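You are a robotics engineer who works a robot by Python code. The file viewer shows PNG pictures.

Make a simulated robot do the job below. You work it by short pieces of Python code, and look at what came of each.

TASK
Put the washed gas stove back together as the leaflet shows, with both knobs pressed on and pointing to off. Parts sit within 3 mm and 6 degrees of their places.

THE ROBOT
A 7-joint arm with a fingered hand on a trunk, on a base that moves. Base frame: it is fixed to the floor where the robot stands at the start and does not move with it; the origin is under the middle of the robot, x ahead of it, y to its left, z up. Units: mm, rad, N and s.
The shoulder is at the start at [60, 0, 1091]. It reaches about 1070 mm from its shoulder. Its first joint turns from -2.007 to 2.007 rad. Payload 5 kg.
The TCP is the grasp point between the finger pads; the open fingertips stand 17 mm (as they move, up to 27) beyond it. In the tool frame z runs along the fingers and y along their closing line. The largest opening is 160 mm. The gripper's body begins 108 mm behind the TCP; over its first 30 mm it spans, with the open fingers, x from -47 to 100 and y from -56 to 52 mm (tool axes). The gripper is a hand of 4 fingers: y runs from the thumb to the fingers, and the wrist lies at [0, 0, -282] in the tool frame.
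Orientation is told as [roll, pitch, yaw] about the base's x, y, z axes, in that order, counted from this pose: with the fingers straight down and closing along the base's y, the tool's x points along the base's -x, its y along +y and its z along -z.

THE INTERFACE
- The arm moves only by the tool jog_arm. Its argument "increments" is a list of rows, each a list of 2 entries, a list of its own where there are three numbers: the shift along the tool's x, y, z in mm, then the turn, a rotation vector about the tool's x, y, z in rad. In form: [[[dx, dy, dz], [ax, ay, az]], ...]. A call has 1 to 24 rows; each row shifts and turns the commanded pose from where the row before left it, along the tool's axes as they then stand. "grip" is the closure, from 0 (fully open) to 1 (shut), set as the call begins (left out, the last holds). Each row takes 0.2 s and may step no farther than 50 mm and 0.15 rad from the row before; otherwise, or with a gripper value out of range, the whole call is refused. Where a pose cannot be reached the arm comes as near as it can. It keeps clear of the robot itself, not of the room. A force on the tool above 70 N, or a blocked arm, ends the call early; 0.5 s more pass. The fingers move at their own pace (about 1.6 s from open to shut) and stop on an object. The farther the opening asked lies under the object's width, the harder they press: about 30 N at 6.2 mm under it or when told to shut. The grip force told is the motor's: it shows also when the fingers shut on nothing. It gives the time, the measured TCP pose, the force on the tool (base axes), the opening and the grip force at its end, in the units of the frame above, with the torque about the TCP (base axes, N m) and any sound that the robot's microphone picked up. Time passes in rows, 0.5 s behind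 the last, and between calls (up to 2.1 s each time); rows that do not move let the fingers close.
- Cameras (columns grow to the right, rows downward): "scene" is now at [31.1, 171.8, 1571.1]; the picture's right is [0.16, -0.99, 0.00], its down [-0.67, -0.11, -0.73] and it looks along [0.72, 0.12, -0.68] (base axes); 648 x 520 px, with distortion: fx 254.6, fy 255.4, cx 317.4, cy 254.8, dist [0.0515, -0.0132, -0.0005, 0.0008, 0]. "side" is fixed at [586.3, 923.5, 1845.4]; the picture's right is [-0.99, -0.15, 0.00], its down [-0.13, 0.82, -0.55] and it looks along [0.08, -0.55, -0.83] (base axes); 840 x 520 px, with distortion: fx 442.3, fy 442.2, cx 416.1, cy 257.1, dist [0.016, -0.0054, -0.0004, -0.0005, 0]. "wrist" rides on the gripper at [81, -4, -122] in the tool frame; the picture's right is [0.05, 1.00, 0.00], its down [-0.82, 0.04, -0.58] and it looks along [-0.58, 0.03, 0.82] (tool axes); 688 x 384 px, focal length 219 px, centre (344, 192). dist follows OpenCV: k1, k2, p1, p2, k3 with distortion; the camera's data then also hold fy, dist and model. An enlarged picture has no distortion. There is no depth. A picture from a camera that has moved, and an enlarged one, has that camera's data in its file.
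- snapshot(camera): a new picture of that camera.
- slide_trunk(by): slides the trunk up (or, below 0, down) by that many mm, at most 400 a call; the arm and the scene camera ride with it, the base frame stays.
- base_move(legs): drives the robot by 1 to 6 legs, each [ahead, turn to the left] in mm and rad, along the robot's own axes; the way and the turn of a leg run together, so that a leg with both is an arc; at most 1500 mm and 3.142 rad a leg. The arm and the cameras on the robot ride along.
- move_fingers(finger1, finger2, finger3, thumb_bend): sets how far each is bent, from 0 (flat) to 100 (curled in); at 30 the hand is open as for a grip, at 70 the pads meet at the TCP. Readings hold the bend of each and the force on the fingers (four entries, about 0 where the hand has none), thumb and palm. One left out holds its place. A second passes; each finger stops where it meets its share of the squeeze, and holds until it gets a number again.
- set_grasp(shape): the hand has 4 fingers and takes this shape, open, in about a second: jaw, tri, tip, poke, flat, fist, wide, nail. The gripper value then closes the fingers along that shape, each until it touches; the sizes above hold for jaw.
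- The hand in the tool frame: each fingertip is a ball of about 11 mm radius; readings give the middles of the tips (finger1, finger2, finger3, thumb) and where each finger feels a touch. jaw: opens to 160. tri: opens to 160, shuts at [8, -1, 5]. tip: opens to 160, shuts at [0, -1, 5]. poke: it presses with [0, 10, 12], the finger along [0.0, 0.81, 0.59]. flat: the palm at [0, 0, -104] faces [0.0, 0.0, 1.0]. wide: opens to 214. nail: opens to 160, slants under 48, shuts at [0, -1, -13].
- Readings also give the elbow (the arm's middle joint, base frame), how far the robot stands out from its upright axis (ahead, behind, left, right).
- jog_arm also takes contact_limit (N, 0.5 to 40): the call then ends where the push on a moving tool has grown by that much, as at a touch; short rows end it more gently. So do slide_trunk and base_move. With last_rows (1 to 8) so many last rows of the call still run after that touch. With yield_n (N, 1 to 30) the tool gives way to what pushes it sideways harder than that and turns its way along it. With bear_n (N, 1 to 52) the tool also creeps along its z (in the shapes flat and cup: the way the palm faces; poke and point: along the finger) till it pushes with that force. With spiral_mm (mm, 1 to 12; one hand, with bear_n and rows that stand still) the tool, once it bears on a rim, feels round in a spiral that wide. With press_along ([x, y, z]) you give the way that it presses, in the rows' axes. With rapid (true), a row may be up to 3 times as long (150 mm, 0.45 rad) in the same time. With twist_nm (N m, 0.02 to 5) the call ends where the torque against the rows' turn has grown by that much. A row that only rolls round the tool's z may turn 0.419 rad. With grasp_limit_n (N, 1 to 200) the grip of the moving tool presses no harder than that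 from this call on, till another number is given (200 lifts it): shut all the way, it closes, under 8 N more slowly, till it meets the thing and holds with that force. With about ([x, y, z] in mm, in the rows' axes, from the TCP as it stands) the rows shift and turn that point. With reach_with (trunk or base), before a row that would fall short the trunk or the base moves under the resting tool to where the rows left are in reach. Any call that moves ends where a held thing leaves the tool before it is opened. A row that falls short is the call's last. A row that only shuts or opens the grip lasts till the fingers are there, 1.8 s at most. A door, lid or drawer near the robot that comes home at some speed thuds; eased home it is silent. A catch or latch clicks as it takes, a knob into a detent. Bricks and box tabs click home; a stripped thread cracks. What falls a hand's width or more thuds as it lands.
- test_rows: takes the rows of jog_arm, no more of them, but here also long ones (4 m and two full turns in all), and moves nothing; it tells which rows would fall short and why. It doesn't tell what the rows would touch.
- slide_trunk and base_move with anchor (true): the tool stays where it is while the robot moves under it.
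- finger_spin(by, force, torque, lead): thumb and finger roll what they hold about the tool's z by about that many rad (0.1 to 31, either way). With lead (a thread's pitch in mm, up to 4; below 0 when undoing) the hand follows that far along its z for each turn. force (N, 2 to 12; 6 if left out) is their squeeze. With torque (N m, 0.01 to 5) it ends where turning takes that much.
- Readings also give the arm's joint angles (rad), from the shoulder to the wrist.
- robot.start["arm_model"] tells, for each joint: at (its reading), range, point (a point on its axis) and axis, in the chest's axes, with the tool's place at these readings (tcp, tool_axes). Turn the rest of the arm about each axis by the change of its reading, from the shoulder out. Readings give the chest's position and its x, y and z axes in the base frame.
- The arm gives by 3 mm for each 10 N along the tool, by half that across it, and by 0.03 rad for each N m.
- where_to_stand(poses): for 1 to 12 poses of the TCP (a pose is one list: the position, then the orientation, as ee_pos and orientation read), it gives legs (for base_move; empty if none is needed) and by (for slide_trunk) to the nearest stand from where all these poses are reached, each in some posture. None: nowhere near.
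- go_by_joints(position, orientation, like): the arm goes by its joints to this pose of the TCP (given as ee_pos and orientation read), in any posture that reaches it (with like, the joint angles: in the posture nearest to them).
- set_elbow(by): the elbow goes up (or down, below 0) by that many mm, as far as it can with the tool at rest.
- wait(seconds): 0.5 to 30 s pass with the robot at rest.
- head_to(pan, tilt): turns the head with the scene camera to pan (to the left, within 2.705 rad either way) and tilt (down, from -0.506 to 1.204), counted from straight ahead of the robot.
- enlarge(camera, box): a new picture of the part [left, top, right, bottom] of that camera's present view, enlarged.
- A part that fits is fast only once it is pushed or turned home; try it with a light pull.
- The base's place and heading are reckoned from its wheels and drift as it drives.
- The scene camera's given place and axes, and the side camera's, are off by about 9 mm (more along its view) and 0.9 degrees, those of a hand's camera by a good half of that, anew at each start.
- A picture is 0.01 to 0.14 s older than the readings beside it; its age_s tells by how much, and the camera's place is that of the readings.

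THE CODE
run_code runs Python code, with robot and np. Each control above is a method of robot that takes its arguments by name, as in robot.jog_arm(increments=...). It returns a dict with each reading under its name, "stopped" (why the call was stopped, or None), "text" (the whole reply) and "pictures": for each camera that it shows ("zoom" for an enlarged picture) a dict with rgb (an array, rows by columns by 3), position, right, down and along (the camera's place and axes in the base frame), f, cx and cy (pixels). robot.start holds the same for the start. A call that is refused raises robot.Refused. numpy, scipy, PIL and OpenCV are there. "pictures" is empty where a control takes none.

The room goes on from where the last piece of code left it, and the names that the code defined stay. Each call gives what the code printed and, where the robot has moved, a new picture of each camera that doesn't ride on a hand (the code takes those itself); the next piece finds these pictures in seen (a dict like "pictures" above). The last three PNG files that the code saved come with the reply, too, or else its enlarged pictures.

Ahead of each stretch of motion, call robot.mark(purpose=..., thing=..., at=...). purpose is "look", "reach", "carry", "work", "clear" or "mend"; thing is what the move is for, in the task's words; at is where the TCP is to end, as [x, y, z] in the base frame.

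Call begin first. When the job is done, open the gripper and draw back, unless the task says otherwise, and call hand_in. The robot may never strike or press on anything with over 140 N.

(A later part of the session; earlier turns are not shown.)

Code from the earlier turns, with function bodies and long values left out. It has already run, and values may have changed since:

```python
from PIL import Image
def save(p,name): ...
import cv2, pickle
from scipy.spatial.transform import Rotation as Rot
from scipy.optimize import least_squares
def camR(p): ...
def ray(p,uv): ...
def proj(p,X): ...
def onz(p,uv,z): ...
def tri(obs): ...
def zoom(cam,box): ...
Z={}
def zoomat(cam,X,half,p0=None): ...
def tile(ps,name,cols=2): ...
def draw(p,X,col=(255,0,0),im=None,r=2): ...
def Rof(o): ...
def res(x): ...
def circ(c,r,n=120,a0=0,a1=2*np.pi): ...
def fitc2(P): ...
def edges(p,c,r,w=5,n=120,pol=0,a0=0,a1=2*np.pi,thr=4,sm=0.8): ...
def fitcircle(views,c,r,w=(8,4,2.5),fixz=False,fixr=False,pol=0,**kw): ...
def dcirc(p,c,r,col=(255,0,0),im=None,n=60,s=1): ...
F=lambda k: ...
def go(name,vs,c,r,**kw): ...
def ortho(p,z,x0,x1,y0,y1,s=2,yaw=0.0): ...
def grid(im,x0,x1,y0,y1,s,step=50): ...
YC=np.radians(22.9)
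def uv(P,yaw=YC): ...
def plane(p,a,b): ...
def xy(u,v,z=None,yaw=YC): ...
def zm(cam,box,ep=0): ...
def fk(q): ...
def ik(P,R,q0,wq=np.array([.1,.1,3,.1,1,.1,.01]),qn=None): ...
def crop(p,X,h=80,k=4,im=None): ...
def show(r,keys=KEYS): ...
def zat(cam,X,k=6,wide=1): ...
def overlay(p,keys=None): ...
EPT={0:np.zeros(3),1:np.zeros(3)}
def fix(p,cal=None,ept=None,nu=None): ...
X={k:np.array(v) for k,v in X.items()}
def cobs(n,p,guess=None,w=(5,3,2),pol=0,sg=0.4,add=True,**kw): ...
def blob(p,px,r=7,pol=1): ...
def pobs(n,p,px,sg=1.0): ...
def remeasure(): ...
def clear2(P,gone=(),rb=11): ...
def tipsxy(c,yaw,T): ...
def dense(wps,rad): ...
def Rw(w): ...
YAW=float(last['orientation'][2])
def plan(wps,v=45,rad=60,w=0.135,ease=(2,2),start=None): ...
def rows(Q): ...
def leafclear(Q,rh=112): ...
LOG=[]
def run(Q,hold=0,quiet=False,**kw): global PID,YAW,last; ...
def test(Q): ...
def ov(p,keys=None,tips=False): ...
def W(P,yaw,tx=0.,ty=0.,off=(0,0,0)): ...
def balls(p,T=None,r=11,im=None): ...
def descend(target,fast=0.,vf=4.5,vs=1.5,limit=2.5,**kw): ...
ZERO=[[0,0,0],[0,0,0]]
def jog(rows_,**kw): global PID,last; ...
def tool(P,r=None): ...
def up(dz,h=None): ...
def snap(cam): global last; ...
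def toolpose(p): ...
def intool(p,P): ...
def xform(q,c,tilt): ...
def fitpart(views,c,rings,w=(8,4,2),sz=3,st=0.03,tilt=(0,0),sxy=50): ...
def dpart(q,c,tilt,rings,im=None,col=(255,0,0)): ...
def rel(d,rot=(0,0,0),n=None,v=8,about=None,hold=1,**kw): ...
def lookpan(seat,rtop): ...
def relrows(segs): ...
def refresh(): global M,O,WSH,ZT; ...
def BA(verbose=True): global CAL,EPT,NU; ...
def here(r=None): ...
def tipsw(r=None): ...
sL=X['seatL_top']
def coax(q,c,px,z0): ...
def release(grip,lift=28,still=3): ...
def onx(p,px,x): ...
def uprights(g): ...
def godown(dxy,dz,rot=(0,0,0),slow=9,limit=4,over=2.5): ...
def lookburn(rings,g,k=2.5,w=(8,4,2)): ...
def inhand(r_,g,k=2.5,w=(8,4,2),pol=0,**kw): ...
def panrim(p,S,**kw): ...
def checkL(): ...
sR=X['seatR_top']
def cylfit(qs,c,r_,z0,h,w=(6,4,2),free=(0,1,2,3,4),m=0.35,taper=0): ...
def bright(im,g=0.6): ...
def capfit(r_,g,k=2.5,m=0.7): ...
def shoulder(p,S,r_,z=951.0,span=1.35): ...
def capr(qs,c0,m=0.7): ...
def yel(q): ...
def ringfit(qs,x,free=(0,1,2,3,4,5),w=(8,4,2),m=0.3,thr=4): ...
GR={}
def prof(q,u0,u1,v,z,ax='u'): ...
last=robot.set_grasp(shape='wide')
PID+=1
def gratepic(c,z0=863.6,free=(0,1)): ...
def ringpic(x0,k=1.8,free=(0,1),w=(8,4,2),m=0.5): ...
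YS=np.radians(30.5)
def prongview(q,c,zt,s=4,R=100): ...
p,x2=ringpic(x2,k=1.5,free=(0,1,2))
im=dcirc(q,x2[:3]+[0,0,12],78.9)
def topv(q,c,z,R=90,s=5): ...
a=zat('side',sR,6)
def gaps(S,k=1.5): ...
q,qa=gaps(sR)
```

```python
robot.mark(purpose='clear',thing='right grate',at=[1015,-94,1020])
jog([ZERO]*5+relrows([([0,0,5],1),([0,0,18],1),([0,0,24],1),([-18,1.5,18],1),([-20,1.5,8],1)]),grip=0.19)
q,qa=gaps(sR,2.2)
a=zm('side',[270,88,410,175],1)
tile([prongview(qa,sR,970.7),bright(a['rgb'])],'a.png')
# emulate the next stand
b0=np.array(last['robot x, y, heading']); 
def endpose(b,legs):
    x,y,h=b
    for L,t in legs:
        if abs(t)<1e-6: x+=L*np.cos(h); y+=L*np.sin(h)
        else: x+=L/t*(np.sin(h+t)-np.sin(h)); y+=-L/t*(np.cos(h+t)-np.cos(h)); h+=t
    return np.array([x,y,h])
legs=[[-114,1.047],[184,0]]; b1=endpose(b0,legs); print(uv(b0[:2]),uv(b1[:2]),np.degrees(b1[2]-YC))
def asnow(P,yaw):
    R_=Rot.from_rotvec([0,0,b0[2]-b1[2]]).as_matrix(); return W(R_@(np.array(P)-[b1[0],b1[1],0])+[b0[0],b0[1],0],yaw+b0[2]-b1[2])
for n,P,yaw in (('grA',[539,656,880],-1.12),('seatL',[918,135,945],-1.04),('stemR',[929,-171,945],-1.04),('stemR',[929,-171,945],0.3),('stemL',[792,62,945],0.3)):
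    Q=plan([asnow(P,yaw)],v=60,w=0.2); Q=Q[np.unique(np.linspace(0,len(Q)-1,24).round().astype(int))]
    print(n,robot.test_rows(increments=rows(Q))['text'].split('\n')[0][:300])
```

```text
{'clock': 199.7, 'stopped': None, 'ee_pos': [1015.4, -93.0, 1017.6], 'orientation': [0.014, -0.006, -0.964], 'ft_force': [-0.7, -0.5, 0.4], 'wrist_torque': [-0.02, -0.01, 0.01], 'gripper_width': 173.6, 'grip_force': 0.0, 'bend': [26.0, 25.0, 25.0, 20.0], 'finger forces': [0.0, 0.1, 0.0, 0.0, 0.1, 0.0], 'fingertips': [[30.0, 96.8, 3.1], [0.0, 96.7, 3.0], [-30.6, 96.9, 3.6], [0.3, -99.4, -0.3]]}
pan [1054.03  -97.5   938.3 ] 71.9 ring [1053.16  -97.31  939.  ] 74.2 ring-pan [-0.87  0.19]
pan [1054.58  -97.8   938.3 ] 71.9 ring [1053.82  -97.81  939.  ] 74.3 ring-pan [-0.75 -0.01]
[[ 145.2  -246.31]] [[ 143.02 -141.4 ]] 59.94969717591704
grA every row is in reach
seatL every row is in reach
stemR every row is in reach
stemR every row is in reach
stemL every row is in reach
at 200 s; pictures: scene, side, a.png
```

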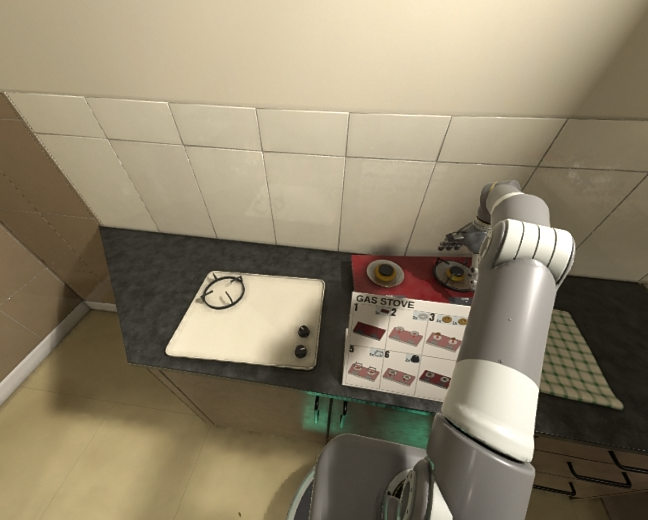

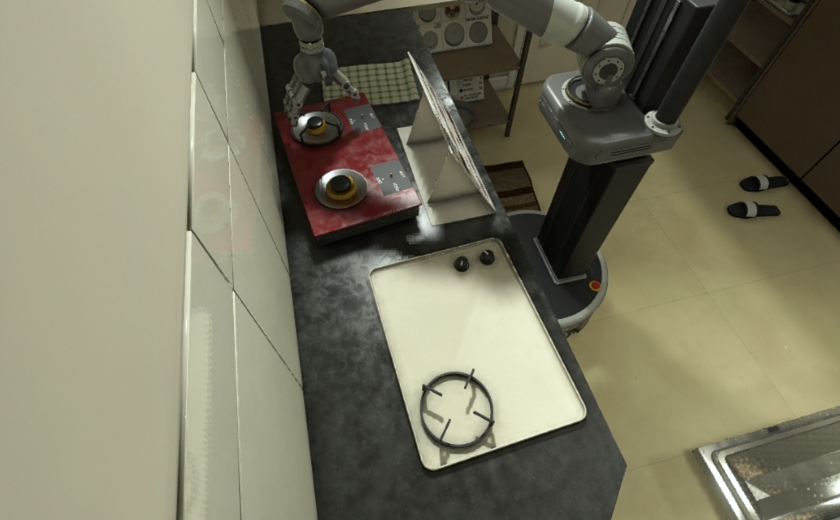

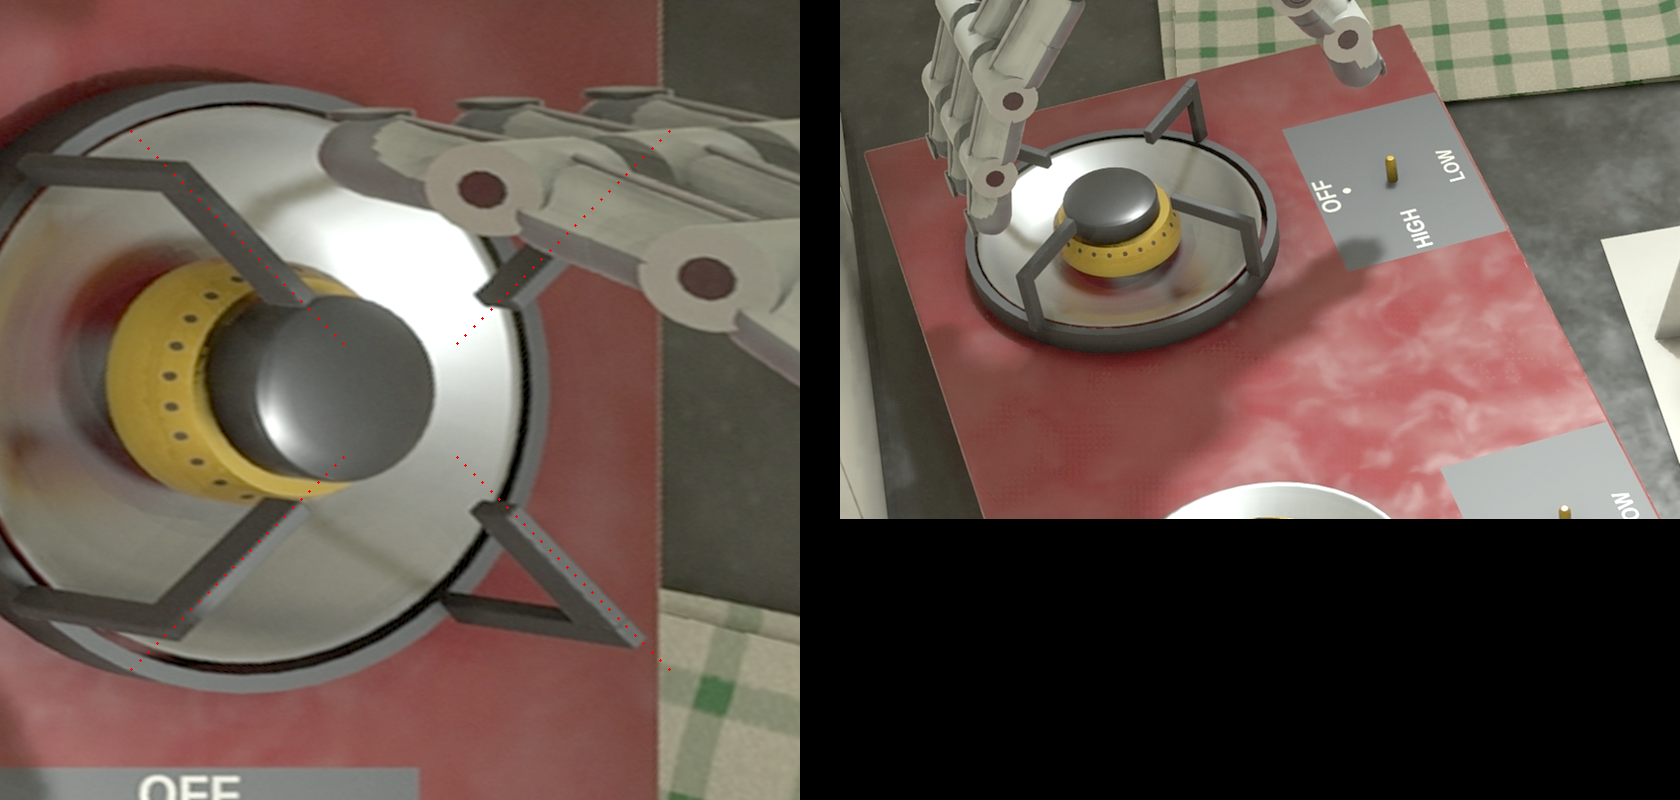

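```python
stR0=np.array([929,-171,936.]); stL0=np.array([792,62,936.])
snap('wrist')
Z['stR_w']=zat('wrist',stR0,6); Z['stL_w']=zat('wrist',stL0,6); Z['stR_s']=zat('side',stR0,6); Z['stL_s']=zat('side',stL0,6)
k1=xy(631,45,876); k2=xy(559,42,876)
Z['kn_s']=zat('side',(k1+k2)/2,6); Z['kn_c']=zat('scene',(k1+k2)/2,6)
C={}
C['a']=crop(F('stR_w'),stR0,50,6); C['b']=crop(F('stR_s'),stR0,50,6); C['c']=crop(F('stL_s'),stL0,50,6); C['d']=crop(F('stL_w'),stL0,50,6)
tile([bright(C[k]['rgb']) for k in 'abcd'],'a.png',2)
tile([bright(crop(F(k),P,75,4)['rgb']) for k in('kn_s','kn_c') for P in (k1,k2)],'b.png',2)
```

```text
at 200 s; pictures: a.png, b.png
```

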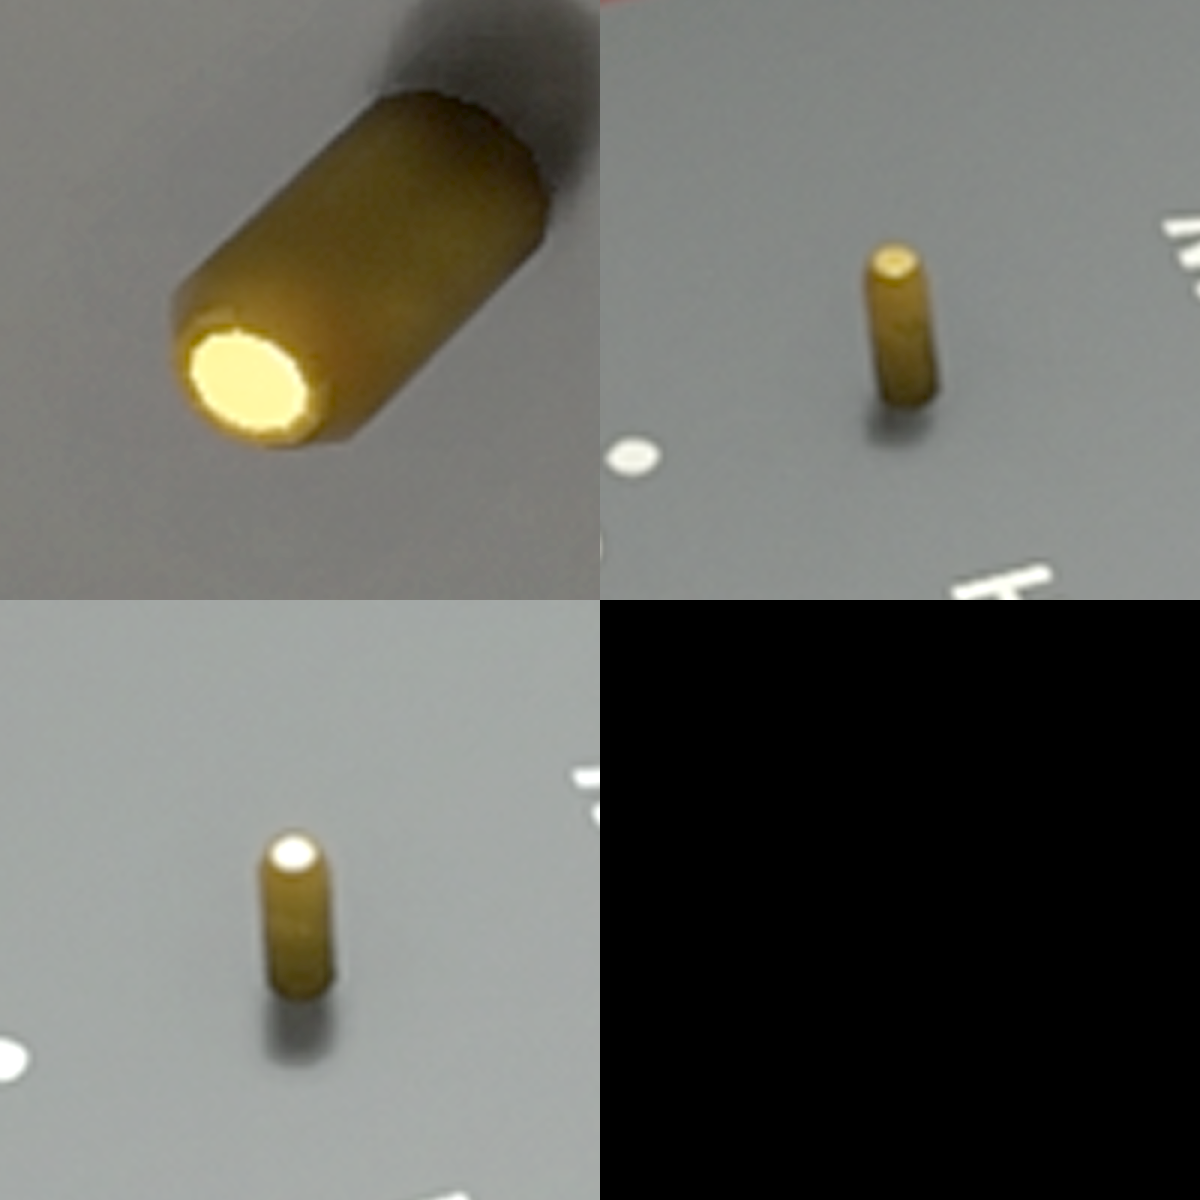

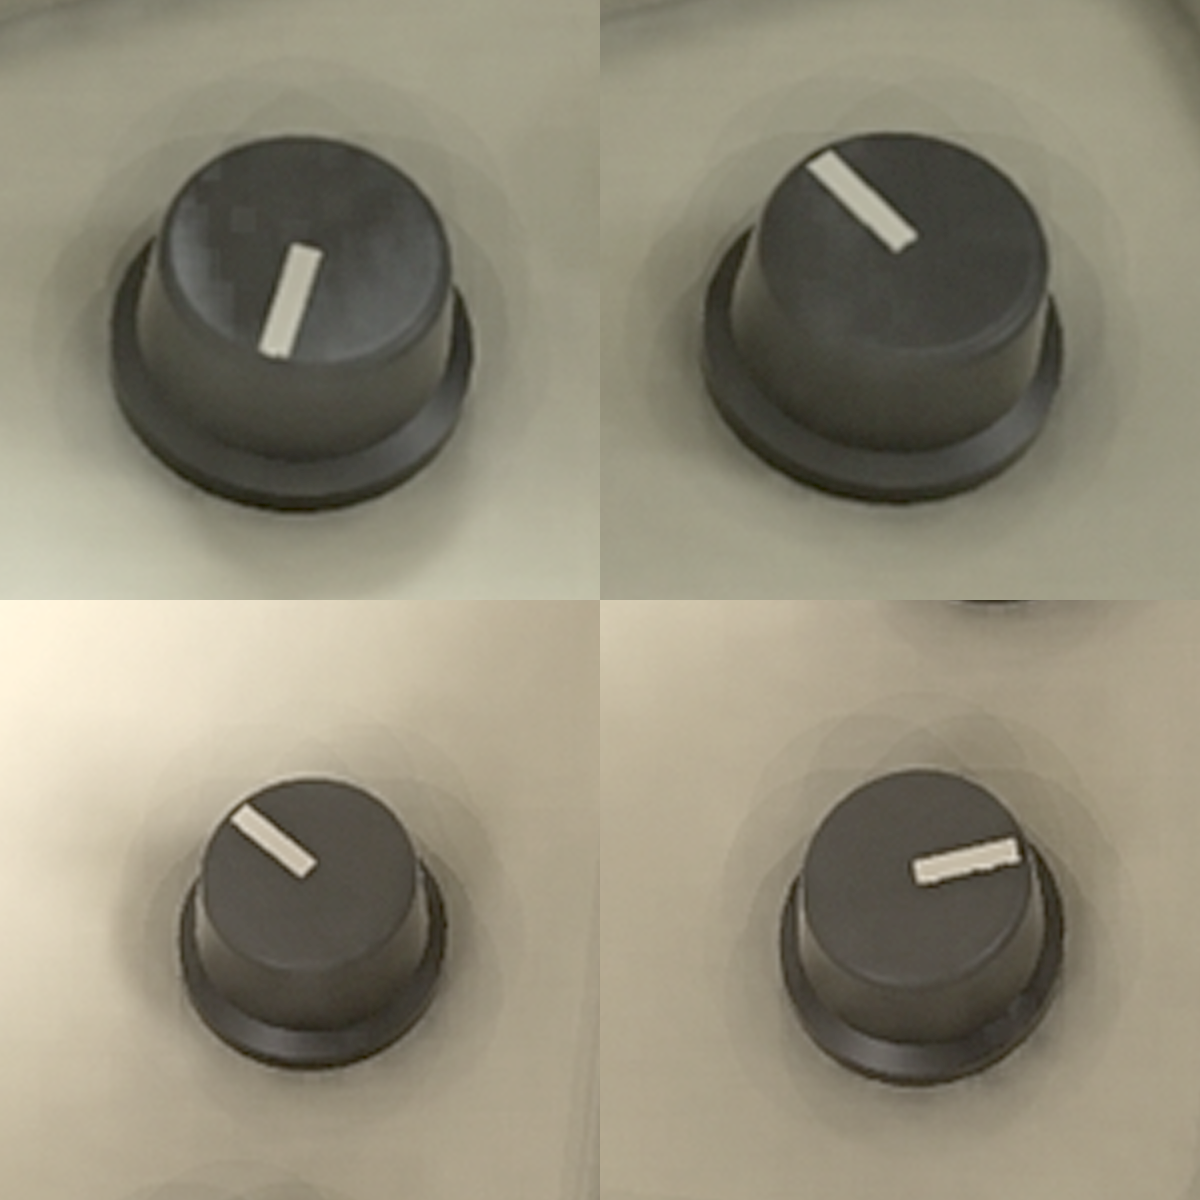

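```python
tR=tri([(C['a'],(250,381)),(C['b'],(294,262))]); bR=tri([(C['a'],(462,172)),(C['b'],(308,385))]); print(tR,bR)
tL=onz(C['c'],[(293,253)],tR[0][2]); bL=onz(C['c'],[(300,375)],bR[0][2]); print(tL,bL)
print('dia',np.linalg.norm(np.diff(onz(C['c'],[(262,300),(332,300)],938),axis=0)))
KN={}
for n,P,ps,pc in (('k1',k1,[(307,248),(274,352)],[(310,270),(238,211)]),('k2',k2,[(307,247),(220,157)],[(317,273),(419,249)])):
    qs_,qc_=crop(F('kn_s'),P,75,4),crop(F('kn_c'),P,75,4)
    i_=tri([(qs_,ps[0]),(qc_,pc[0])]); o_=tri([(qs_,ps[1]),(qc_,pc[1])]); d=o_[0]-i_[0]
    ang=[np.degrees(np.arctan2(*(np.diff(onz(qq,pp,i_[0][2]),axis=0)[0][1::-1]))) for qq,pp in((qs_,ps),(qc_,pc))]
    print(n,i_,o_,'mark base deg',np.degrees(np.arctan2(d[1],d[0])),ang)
    R_=[]
    qs=[F('kn_s'),F('kn_c')]; c0=np.r_[P[:2],863.6]
    for j,q in enumerate(qs):
        az=np.arctan2(*(q['position'][:2]-c0[:2])[::-1])
        cf=fitcircle([q],c0,19,fixz=True,pol=1,a0=az-1.3,a1=az+1.3,w=(10,5,2)); ct=fitcircle([q],c0+[0,0,22],15,fixz=True,pol=1,a0=az+np.pi-1.1,a1=az+np.pi+1.1,w=(10,5,2))
        print('   flange',cf[0],round(cf[1],2),'top',ct[0],round(ct[1],2))
    KN[n]=dict(c=i_[0],ang=np.mean(ang))
print(np.degrees(np.arctan2(*(X['dotR'][:2]-tR[0][:2])[::-1])),np.degrees(np.arctan2(*(X['dotL'][:2]-tL[0][:2])[::-1])))
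X['stemR']=tR[0]; X['stemL']=tL[0]
```

```text
(array([ 929.45, -170.75,  940.88]), [0.0, 0.0]) (array([ 929.5 , -169.73,  928.24]), [0.4, 0.4])
[[792.78  61.34 940.88]] [[792.64  62.24 928.24]]
dia 5.493383886393152
k1 (array([564.46, 285.97, 885.32]), [0.1, 0.1]) (array([566.6 , 300.14, 885.77]), [0.1, 0.1]) mark base deg 81.43733406305532 [np.float64(81.05288912900201), np.float64(80.97533994516792)]
   flange [564.62 286.36 863.6 ] 19.94 top [564.65 287.22 885.6 ] 15.75
   flange [564.04 286.1  863.6 ] 19.75 top [563.65 285.89 885.6 ] 15.64
k2 (array([499.74, 254.53, 884.87]), [0.1, 0.1]) (array([509.95, 244.48, 885.34]), [0.0, 0.0]) mark base deg -44.559122338230985 [np.float64(-45.51529911623917), np.float64(-43.77302709968949)]
   flange [499.92 254.63 863.6 ] 20.02 top [500.1 255.7 885.6] 15.84
   flange [499.33 254.24 863.6 ] 19.71 top [499.08 254.12 885.6 ] 15.56
29.66252793163511 31.00293071635342
at 200 s; pictures: none, as the robot has not moved
```

```python
h=here(); b0=np.array(last['robot x, y, heading'])
Qs=[]
for i,(L,t) in enumerate(legs):
    for s in np.linspace(0,1,12):
        b=endpose(b0,legs[:i]+[[L*s,t*s]]); R_=Rot.from_rotvec([0,0,b[2]-b0[2]]).as_matrix()
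        Qs.append(np.r_[R_@(h[:3]-[b0[0],b0[1],0])+[b[0],b[1],0],h[3]+b[2]-b0[2],0,0])
Qs=np.array(Qs); print(leafclear(Qs,115)); print(np.c_[uv(Qs[:,:3]),np.degrees(Qs[:,3]-YC)+90].round(0)[::2])
print(max(uv(q[:3]+np.array([[41,110,0],[-41,110,0],[100,0,0]])@Rw(q).T)[:,0].max() for q in Qs))
for k in ('side_base','scene_base','w_base'): pass
tile([Z[k]['rgb'] for k in('side_base','scene_base','w_base','w_door')],'a.png')
```

```text
103.8
[[ 900. -480. 1018.   12.]
 [ 910. -335. 1018.   23.]
 [ 892. -191. 1018.   34.]
 [ 848.  -53. 1018.   45.]
 [ 778.   75. 1018.   56.]
 [ 685.  187. 1018.   67.]
 [ 631.  236. 1018.   72.]
 [ 648.  265. 1018.   72.]
 [ 665.  294. 1018.   72.]
 [ 681.  323. 1018.   72.]
 [ 698.  351. 1018.   72.]
 [ 715.  380. 1018.   72.]]
1027.1303040414543
at 200 s; pictures: a.png
```

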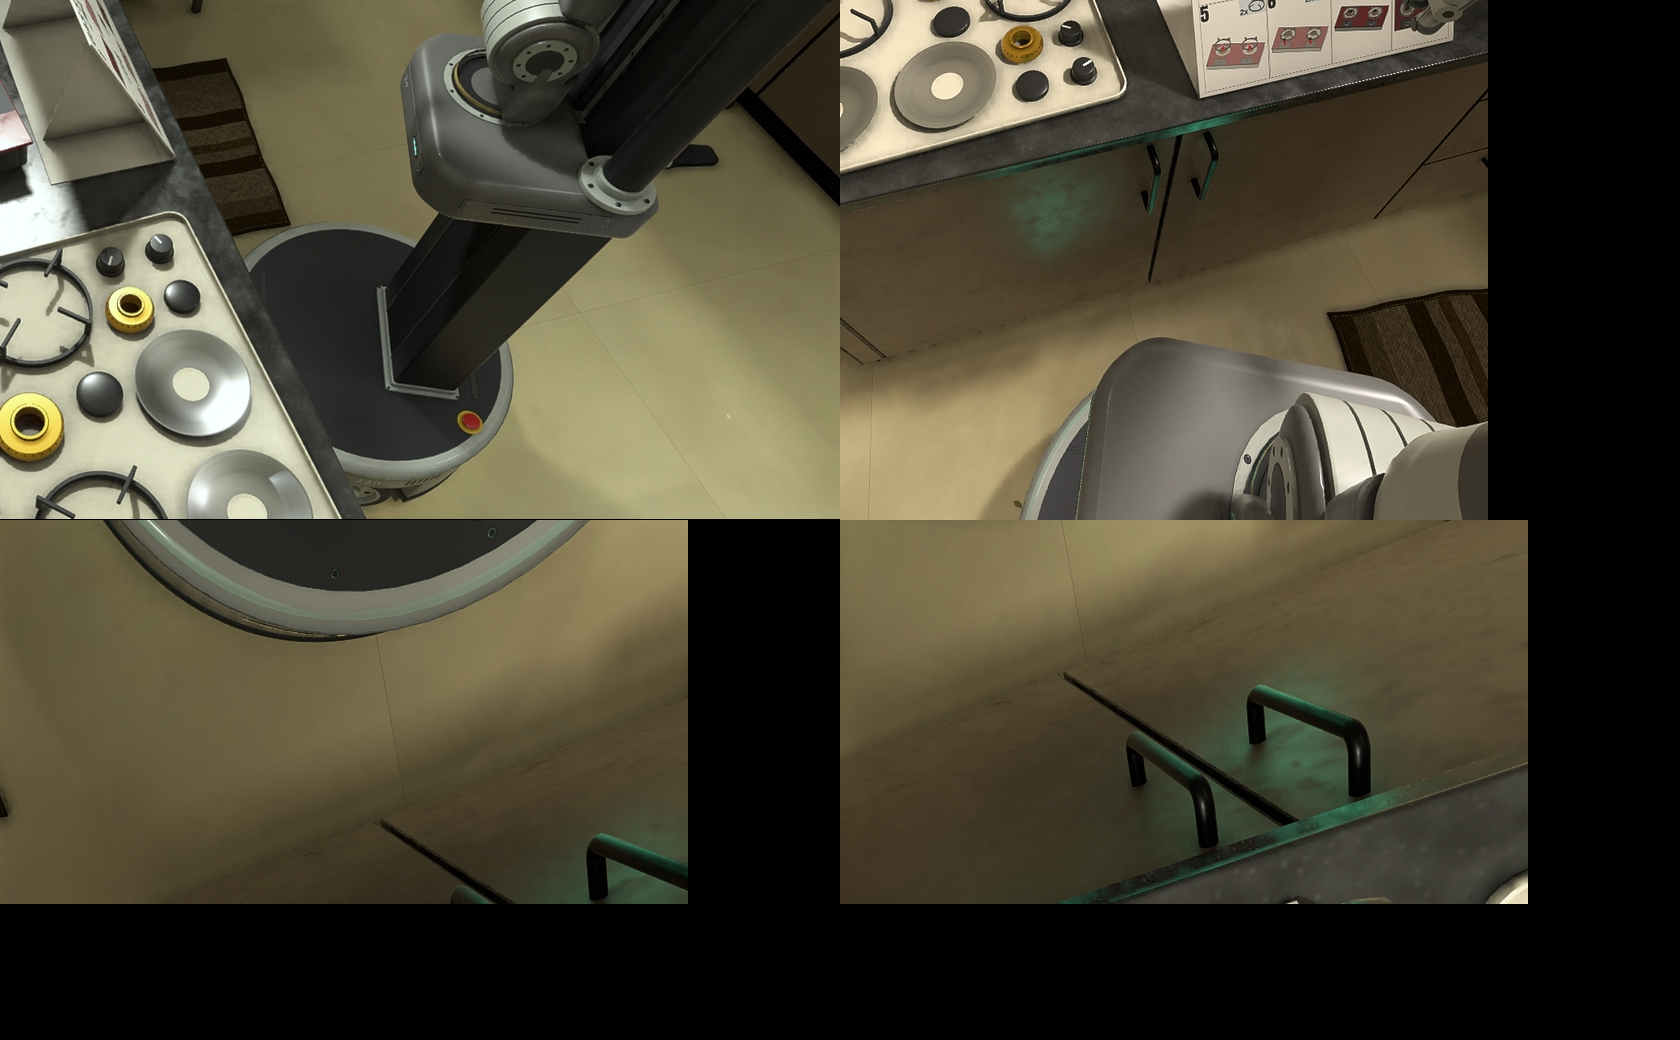

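```python
hd=b0[2]; fw=np.array([np.cos(hd),np.sin(hd),0]); lf=np.array([-np.sin(hd),np.cos(hd),0]); B=np.array([b0[0],b0[1],0])
a=zat('side',B+lf*320+[0,0,100],6); qa=fix(a)
im=bright(a['rgb'],0.5)
im2=im.copy()
for z_,r_,col in ((0,300,(255,0,0)),(0,345,(0,255,0))):
    im2=dcirc(qa,B+[0,0,z_],r_,col,im2,n=200)
im2=draw(qa,np.array([B+lf*345+fw*85*np.cos(t)+[0,0,85+85*np.sin(t)] for t in np.linspace(0,6.28,40)]),(0,0,255),im2)
snap('scene'); b=zat('scene',B+lf*320+[0,0,100],4)
tile([im,im2,bright(b['rgb'],0.5),bright(zat('side',B+[0,0,100],3)['rgb'],0.5)],'a.png')
print([ (l['clock'],l['stands out']) for l in LOG[::12]]); print(robot.start['stands out'] if 'stands out' in robot.start else list(robot.start))
```

```text
[(13.1, [537.0, 302.0, 591.0, 345.0]), (37.2, [525.0, 302.0, 747.0, 345.0]), (67.6, [708.0, 302.0, 599.0, 345.0]), (97.6, [552.0, 302.0, 473.0, 345.0]), (129.9, [621.0, 302.0, 600.0, 345.0]), (159.4, [513.0, 302.0, 507.0, 345.0]), (187.2, [711.0, 302.0, 436.0, 345.0])]
[487.0, 302.0, 345.0, 345.0]
at 200 s; pictures: a.png
```

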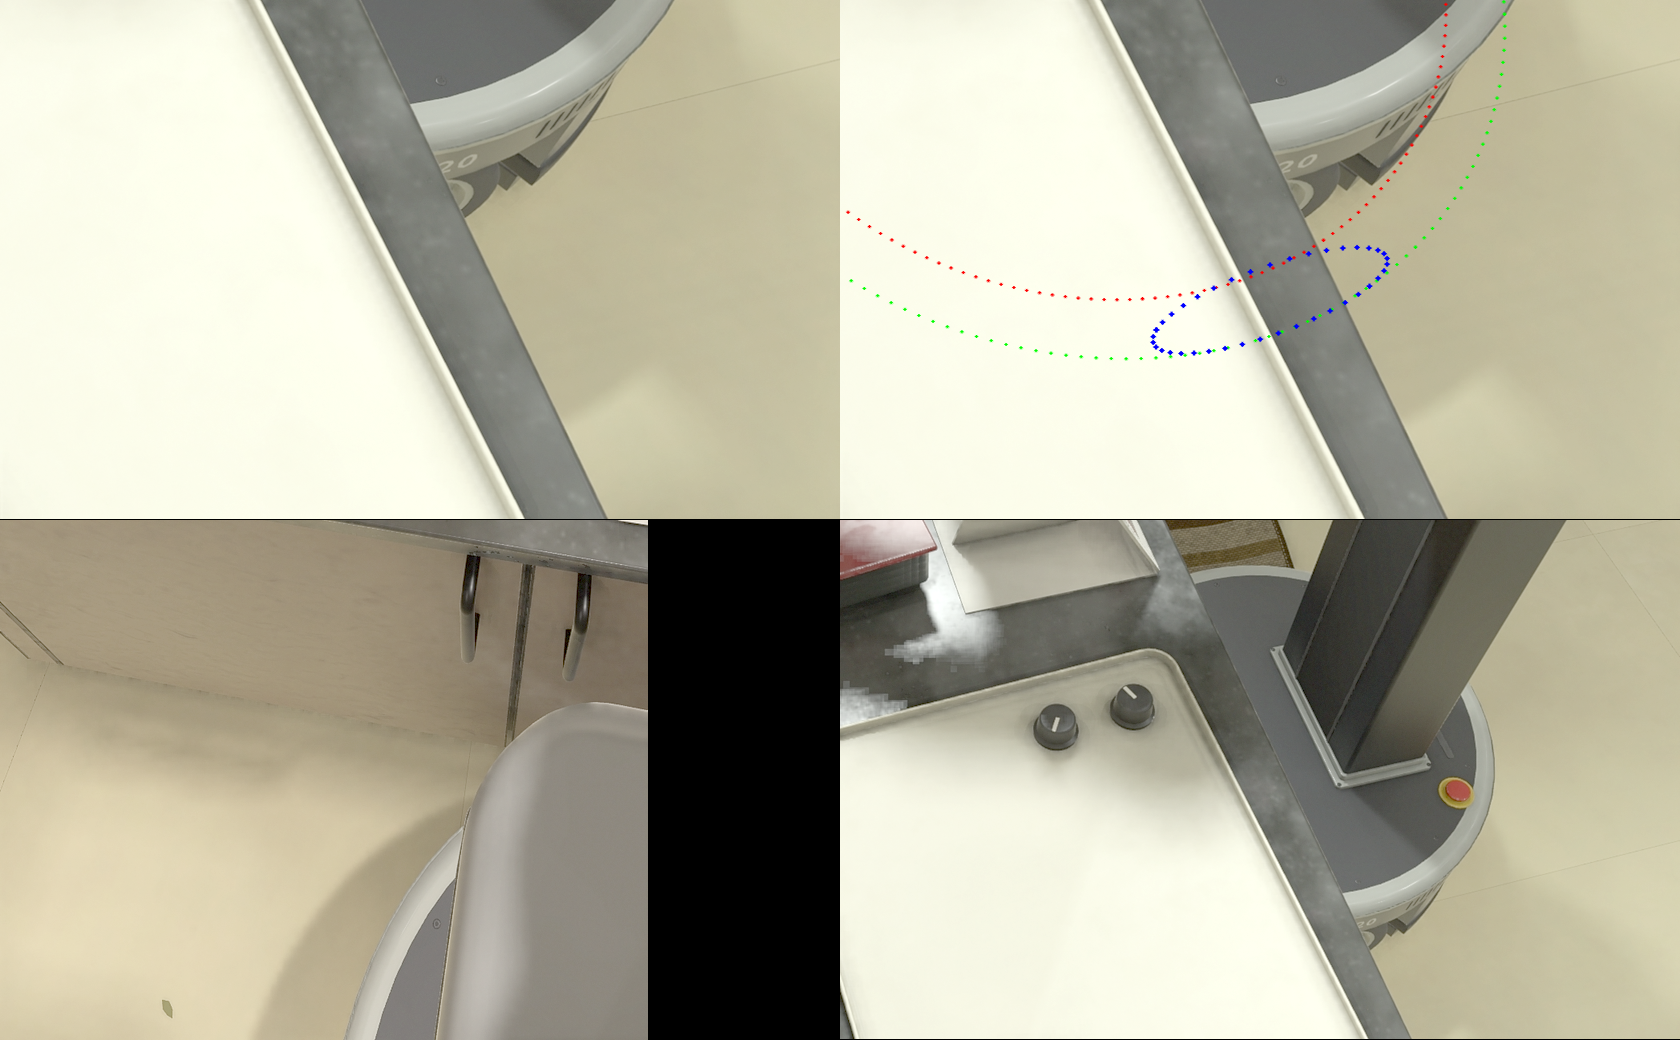

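```python
robot.mark(purpose='reach',thing='left grate',at=[539,656,880])
legs=[[-120,1.047],[188,0]]; print(endpose(b0,legs))
last=robot.base_move(legs=legs); PID+=1; YAW+=1.047; show(last); print(last['text'][-400:])
if not last['stopped']:
    last=robot.head_to(pan=-0.80,tilt=0.749); PID+=1; show(last)
```

```text
[183.81 -75.21   1.45]
{'clock': 204.3, 'stopped': None, 'ee_pos': [501.4, 643.1, 1017.7], 'orientation': [0.01, -0.004, 0.093], 'ft_force': [0.2, 0.6, 0.2], 'wrist_torque': [-0.02, 0.02, 0.0], 'gripper_width': 173.6, 'grip_force': 0.1, 'bend': [26.0, 25.0, 25.0, 20.0], 'finger forces': [0.0, 0.1, 0.0, 0.1, 0.0, 0.0], 'fingertips': [[30.0, 96.8, 3.1], [0.0, 96.7, 3.0], [-30.6, 96.9, 3.6], [0.3, -99.4, -0.3]], 'joint angles': [0.307, 0.983, -0.042, 0.935, -0.372, 1.436, -0.963], 'elbow': [335.2, 297.3, 1393.6], 'robot x, y, heading': [183.9, -73.9, 1.458], 'chest position': [185.0, -76.6, 1213.5]}
[0.3, -99.4, -0.3]]
joint angles: [0.307, 0.983, -0.042, 0.935, -0.372, 1.436, -0.963]
elbow: [335.2, 297.3, 1393.6]
trunk travel left (down, up): [-823.0, 167.0]
robot x, y, heading: [183.9, -73.9, 1.458]
stands out: [868.0, 302.0, 345.0, 345.0]
chest position: [185.0, -76.6, 1213.5]
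chest axes: [[0.1135, 0.9935, 0.0001], [-0.9935, 0.1135, 0.0], [0.0, -0.0001, 1.0]]
head pan, tilt: [0.166, 0.749]
{'clock': 206.0, 'stopped': None, 'ee_pos': [501.5, 643.2, 1017.5], 'orientation': [0.01, -0.004, 0.093], 'ft_force': [0.2, -0.6, 0.6], 'wrist_torque': [0.0, -0.01, -0.01], 'gripper_width': 173.6, 'grip_force': 0.1, 'bend': [26.0, 25.0, 25.0, 20.0], 'finger forces': [0.1, 0.1, 0.1, 0.0, 0.0, 0.0], 'fingertips': [[30.0, 96.8, 3.1], [0.0, 96.7, 3.0], [-30.6, 96.9, 3.6], [0.3, -99.4, -0.3]], 'joint angles': [0.307, 0.983, -0.042, 0.935, -0.372, 1.436, -0.963], 'elbow': [334.9, 293.6, 1396.7], 'robot x, y, heading': [183.9, -74.0, 1.458], 'chest position': [185.0, -76.5, 1213.5]}
at 206 s; pictures: scene, side
```

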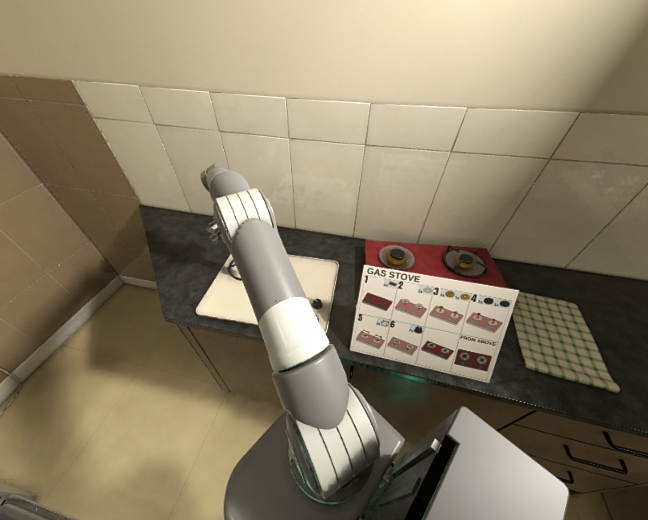

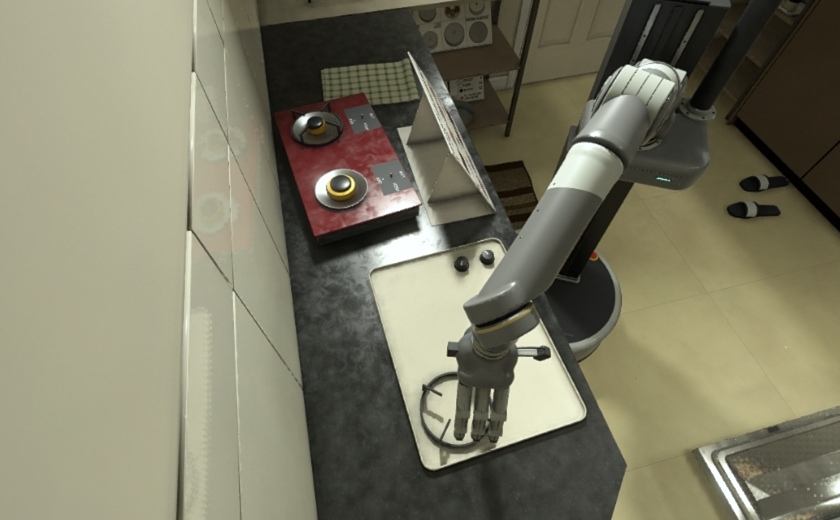

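```python
EP=2; CUR=2; EPT[2]=np.zeros(3)
snap('wrist'); snap('scene'); snap('side')
xA=np.r_[GR['A'][:2],863.6,78.9,74.5,12]
p=zat('wrist',xA[:3],2.6); q=fix(p); xw,e=ringfit([q],xA,(0,1),w=(14,8,4,2),m=0.5); print('ring wrist',xw[:3],e,xw[:2]-xA[:2])
xw2,e=ringfit([q],xw,(0,1,2),w=(4,2),m=0.5); print('ring wrist',xw2[:3],e)
ims=[bright(dcirc(q,xw[:3]+[0,0,12],78.9))]
obs=[(xA[:2],xw[:2])]
for n,S in(('L',sL),('R',sR)):
    b=zat('scene',S,6); qb=fix(b); c=fitcircle([qb],[S[0],S[1],938.3],71.5,fixz=True,w=(12,6,3,2),pol=-1); print(n,c[:3],c[0][:2]-S[:2]); ims.append(bright(dcirc(qb,c[0],c[1]))); obs.append((S[:2],c[0][:2]))
pk=zat('wrist',np.r_[KN['k1']['c'][:2],876],5); ims.append(bright(draw(fix(pk),np.array([KN['k1']['c'],KN['k2']['c']]))))
tile(ims,'a.png')
```

```text
ring wrist [531.18 656.69 863.6 ] 0.51 [-7.79  0.47]
ring wrist [532.25 658.11 859.1 ] 0.52
L (array([913.72, 143.95, 938.3 ]), np.float64(72.22684984881218), 0.15585357905687403) [-4.    8.65]
R (array([1053.45,  -86.89,  938.3 ]), np.float64(72.15947635721905), 0.07345208321671493) [-1.14 10.42]
at 206 s; pictures: a.png
```

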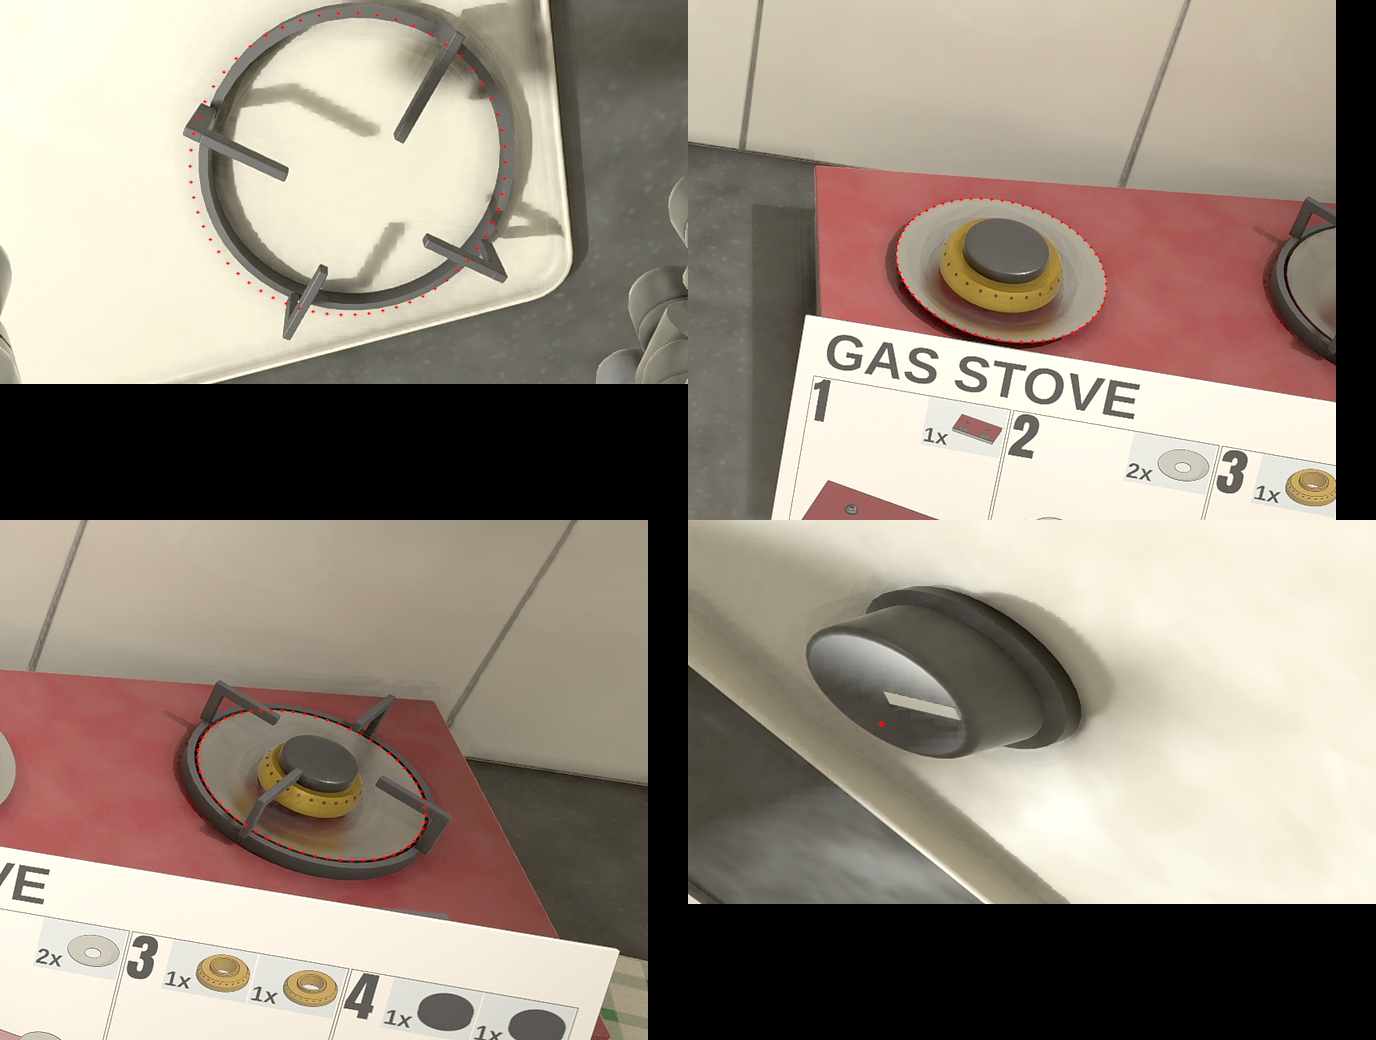

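```python
g0=onz(q,[(357,156)],875.6)[0]; x0=xA.copy(); x0[:2]=xw[:2]+(onz(q,[(356,156)],875.6)-onz(q,[(347,163)],875.6))[0][:2]
xw,e=ringfit([q],x0,(0,1),w=(6,4,2),m=0.5); print('ring wrist',xw[:3],e,xw[:2]-xA[:2])
xw2,e=ringfit([q],xw,(0,1,2),w=(4,2),m=0.5); print('ring wrist',xw2[:3],e)
obs[0]=(xA[:2],xw[:2])
kk=onz(fix(pk),[(887-688,696-520)],885.3)[0]; print(kk,kk-KN['k1']['c']); obs.append((KN['k1']['c'][:2],kk[:2]))
def rig(obs,w=None):
    A=np.array([o[0] for o in obs]);B=np.array([o[1] for o in obs]); w=np.ones(len(A)) if w is None else np.array(w)
    f=lambda t:((A@Rot.from_rotvec([0,0,t[2]]).as_matrix()[:2,:2].T+t[:2]-B)*w[:,None]).ravel()
    s=least_squares(f,[0,0,0],x_scale=[1,1,1e-3]); return s.x,(s.fun.reshape(-1,2)/w[:,None]).round(1)
t,res=rig(obs,[1,1,1,0.5]); print(t*[1,1,1000],res)
Image.fromarray(bright(dcirc(q,xw[:3]+[0,0,12],78.9))).save('a.png')
```

```text
ring wrist [527.34 660.5  863.6 ] 0.15 [-11.63   4.28]
ring wrist [528.31 660.63 862.18] 0.08
[556.93 291.6  885.3 ] [-7.53  5.63 -0.02]
[-2.58 -3.09 13.14] [[ 0.4 -0.3]
 [-0.4  0.3]
 [-0.2  0.4]
 [ 1.1 -1.3]]
at 206 s; pictures: a.png
```

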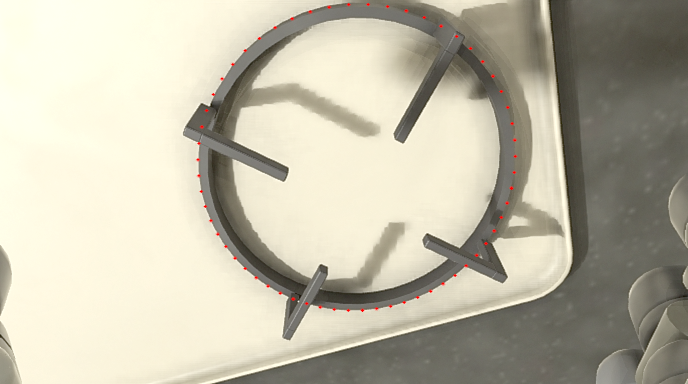

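```python
T12=t.copy(); R12=Rot.from_rotvec([0,0,t[2]]).as_matrix()
def to2(P):
    P=np.array(P,float); Q=P.copy(); Q[...,:2]=P[...,:2]@R12[:2,:2].T+T12[:2]; return Q
EPT[0]=np.r_[to2(EPT[0][:2]),EPT[0][2]+t[2]]; EPT[1]=T12.copy()
X1=dict(X)
for k in X:
    try: X[k]=to2(X1[k])
    except Exception as e: print(k,e)
sL=to2(sL); sR=to2(sR)
for g in GR: GR[g]=to2(GR[g])
for n in KN: KN[n]['c']=to2(KN[n]['c'])
KN['k1'].update(c=to2([564.3,286.1,885.3]),ang=np.radians(81.2)+t[2]); KN['k2'].update(c=to2([499.6,254.4,885.3]),ang=np.radians(-44.6)+t[2])
YC+=t[2]; YS+=t[2]
def uv(P,yaw=None):
    P=np.atleast_2d(np.array(P,float)).copy()
    if yaw is None: P[:,:2]-=T12[:2]; yaw=YC
    c,s=np.cos(yaw),np.sin(yaw); return np.c_[P[:,0]*c+P[:,1]*s,-P[:,0]*s+P[:,1]*c,P[:,2:]]
def xy(u,v,z=None):
    c,s=np.cos(YC),np.sin(YC); return np.array([u*c-v*s+T12[0],u*s+v*c+T12[1]]+([] if z is None else [z]))
print(uv(GR['A'][:3]),uv(sL),uv(sR),uv(X['stemL']),uv(X['stemR']),uv(last['robot x, y, heading'][:2]),np.degrees(YC),np.degrees(YS))
print(xw[:2]-GR['A'][:2])
# rim in the wrist picture, top view
u0,v0=uv(xw[:2],YC)[0]
pz=zat('wrist',xy(842,395,874),5)
im=grid(ortho(fix(pz),874,u0+60.5,u0+120.5,v0-60.5,v0+60.5,8,YC),60.5,120.5,-60.5,60.5,8,10)
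Image.fromarray(im).save('a.png')
for l in LOG:
    if l['shape']=='fingers' or l['bend'][0]<40: print(l['shape'],l['bend'],[f[1:] for f in l['fingertips']]) if l['clock']>175 else None
```

```text
[[751.85 394.77 863.59]] [[ 898.04 -232.47  946.47]] [[ 933.61 -500.01  946.46]] [[ 754.17 -251.99  940.88]] [[ 789.75 -518.96  940.88]] [[ 142.36 -139.77]] 23.652758852859858 31.252758852859852
[-0.39  0.34]
nail [1.0, 64.0, 1.0, 50.0] [[125.3, -15.7], [31.4, -11.9], [125.9, -15.3], [-34.9, -14.6]]
wide [28.0, 27.0, 27.0, 26.0] [[94.2, 4.1], [94.0, 3.9], [94.7, 5.3], [-96.2, 2.5]]
wide [28.0, 27.0, 27.0, 26.0] [[94.2, 4.1], [94.0, 3.9], [94.7, 5.3], [-96.2, 2.5]]
wide [28.0, 27.0, 28.0, 25.0] [[94.2, 4.1], [94.0, 3.9], [94.2, 3.4], [-96.7, 2.6]]
wide [35.0, 33.0, 36.0, 33.0] [[79.8, 6.9], [85.3, 6.5], [79.1, 6.7], [-89.4, 4.7]]
wide [35.0, 33.0, 36.0, 33.0] [[79.8, 6.9], [85.3, 6.5], [79.1, 6.7], [-87.3, 3.8]]
wide [36.0, 33.0, 36.0, 33.0] [[79.7, 6.9], [83.9, 7.2], [78.9, 5.6], [-88.8, 5.2]]
wide [36.0, 33.0, 36.0, 33.0] [[79.7, 6.9], [83.9, 7.2], [77.6, 6.7], [-88.8, 5.2]]
wide [35.0, 33.0, 36.0, 33.0] [[80.0, 7.3], [83.5, 6.2], [78.9, 7.0], [-90.7, 3.0]]
wide [26.0, 25.0, 25.0, 20.0] [[96.8, 3.1], [96.7, 3.0], [96.9, 3.6], [-99.4, -0.3]]
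at 206 s; pictures: a.png
```

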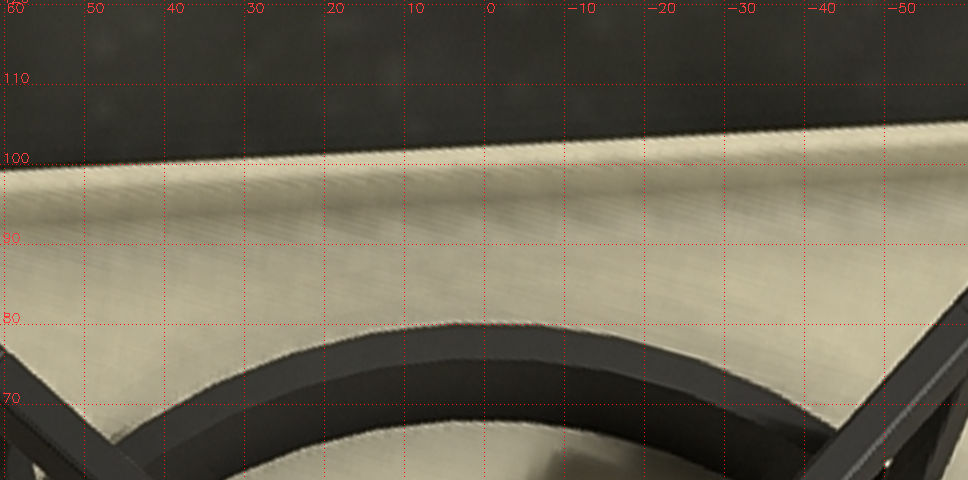

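```python
last=robot.move_fingers(finger1=32,finger2=3,finger3=32,thumb_bend=24); PID+=1; show(last)
tips=np.array(last['fingertips']); yf=(tips[0,1]+tips[2,1])/2; print(yf)
yA=np.radians(3-90)+YC; cA=xw[:3].copy()
T=W([cA[0],cA[1],897],yA,-0.016,0,off=(0,yf-86,0))
Q=plan([up(45,T),T],rad=[20],ease=(1,3)); test(Q); print(np.c_[uv(Q[:,:3]),np.degrees(Q[:,3]-YC)+90].round(0))
```

```text
{'clock': 207.2, 'stopped': None, 'ee_pos': [501.6, 643.2, 1017.5], 'orientation': [0.01, -0.004, 0.093], 'ft_force': [0.3, -0.8, -0.2], 'wrist_torque': [0.01, -0.01, 0.02], 'gripper_width': 175.3, 'grip_force': 0.1, 'bend': [32.0, 17.0, 30.0, 22.0], 'finger forces': [0.1, 0.0, 0.1, 0.0, 0.1, 0.1], 'fingertips': [[30.1, 86.5, 6.2], [-0.7, 106.8, -2.2], [-29.5, 90.0, 6.5], [0.2, -100.1, 1.4]], 'joint angles': [0.307, 0.983, -0.042, 0.935, -0.372, 1.436, -0.963], 'elbow': [334.9, 293.6, 1396.7], 'robot x, y, heading': [183.9, -74.0, 1.458], 'chest position': [185.0, -76.5, 1213.5]}
88.25
12 rows; leaflet clearance 388.6 | every row is in reach
[[ 721.  390. 1018.   72.]
 [ 723.  390. 1013.   68.]
 [ 726.  391. 1005.   61.]
 [ 729.  391.  997.   53.]
 [ 732.  392.  989.   46.]
 [ 735.  392.  981.   39.]
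 [ 738.  393.  973.   31.]
 [ 741.  393.  965.   24.]
 [ 744.  394.  956.   16.]
 [ 747.  395.  945.    9.]
 [ 749.  395.  929.    4.]
 [ 749.  395.  908.    3.]
 [ 749.  395.  897.    3.]]
at 207 s; pictures: scene, side
```

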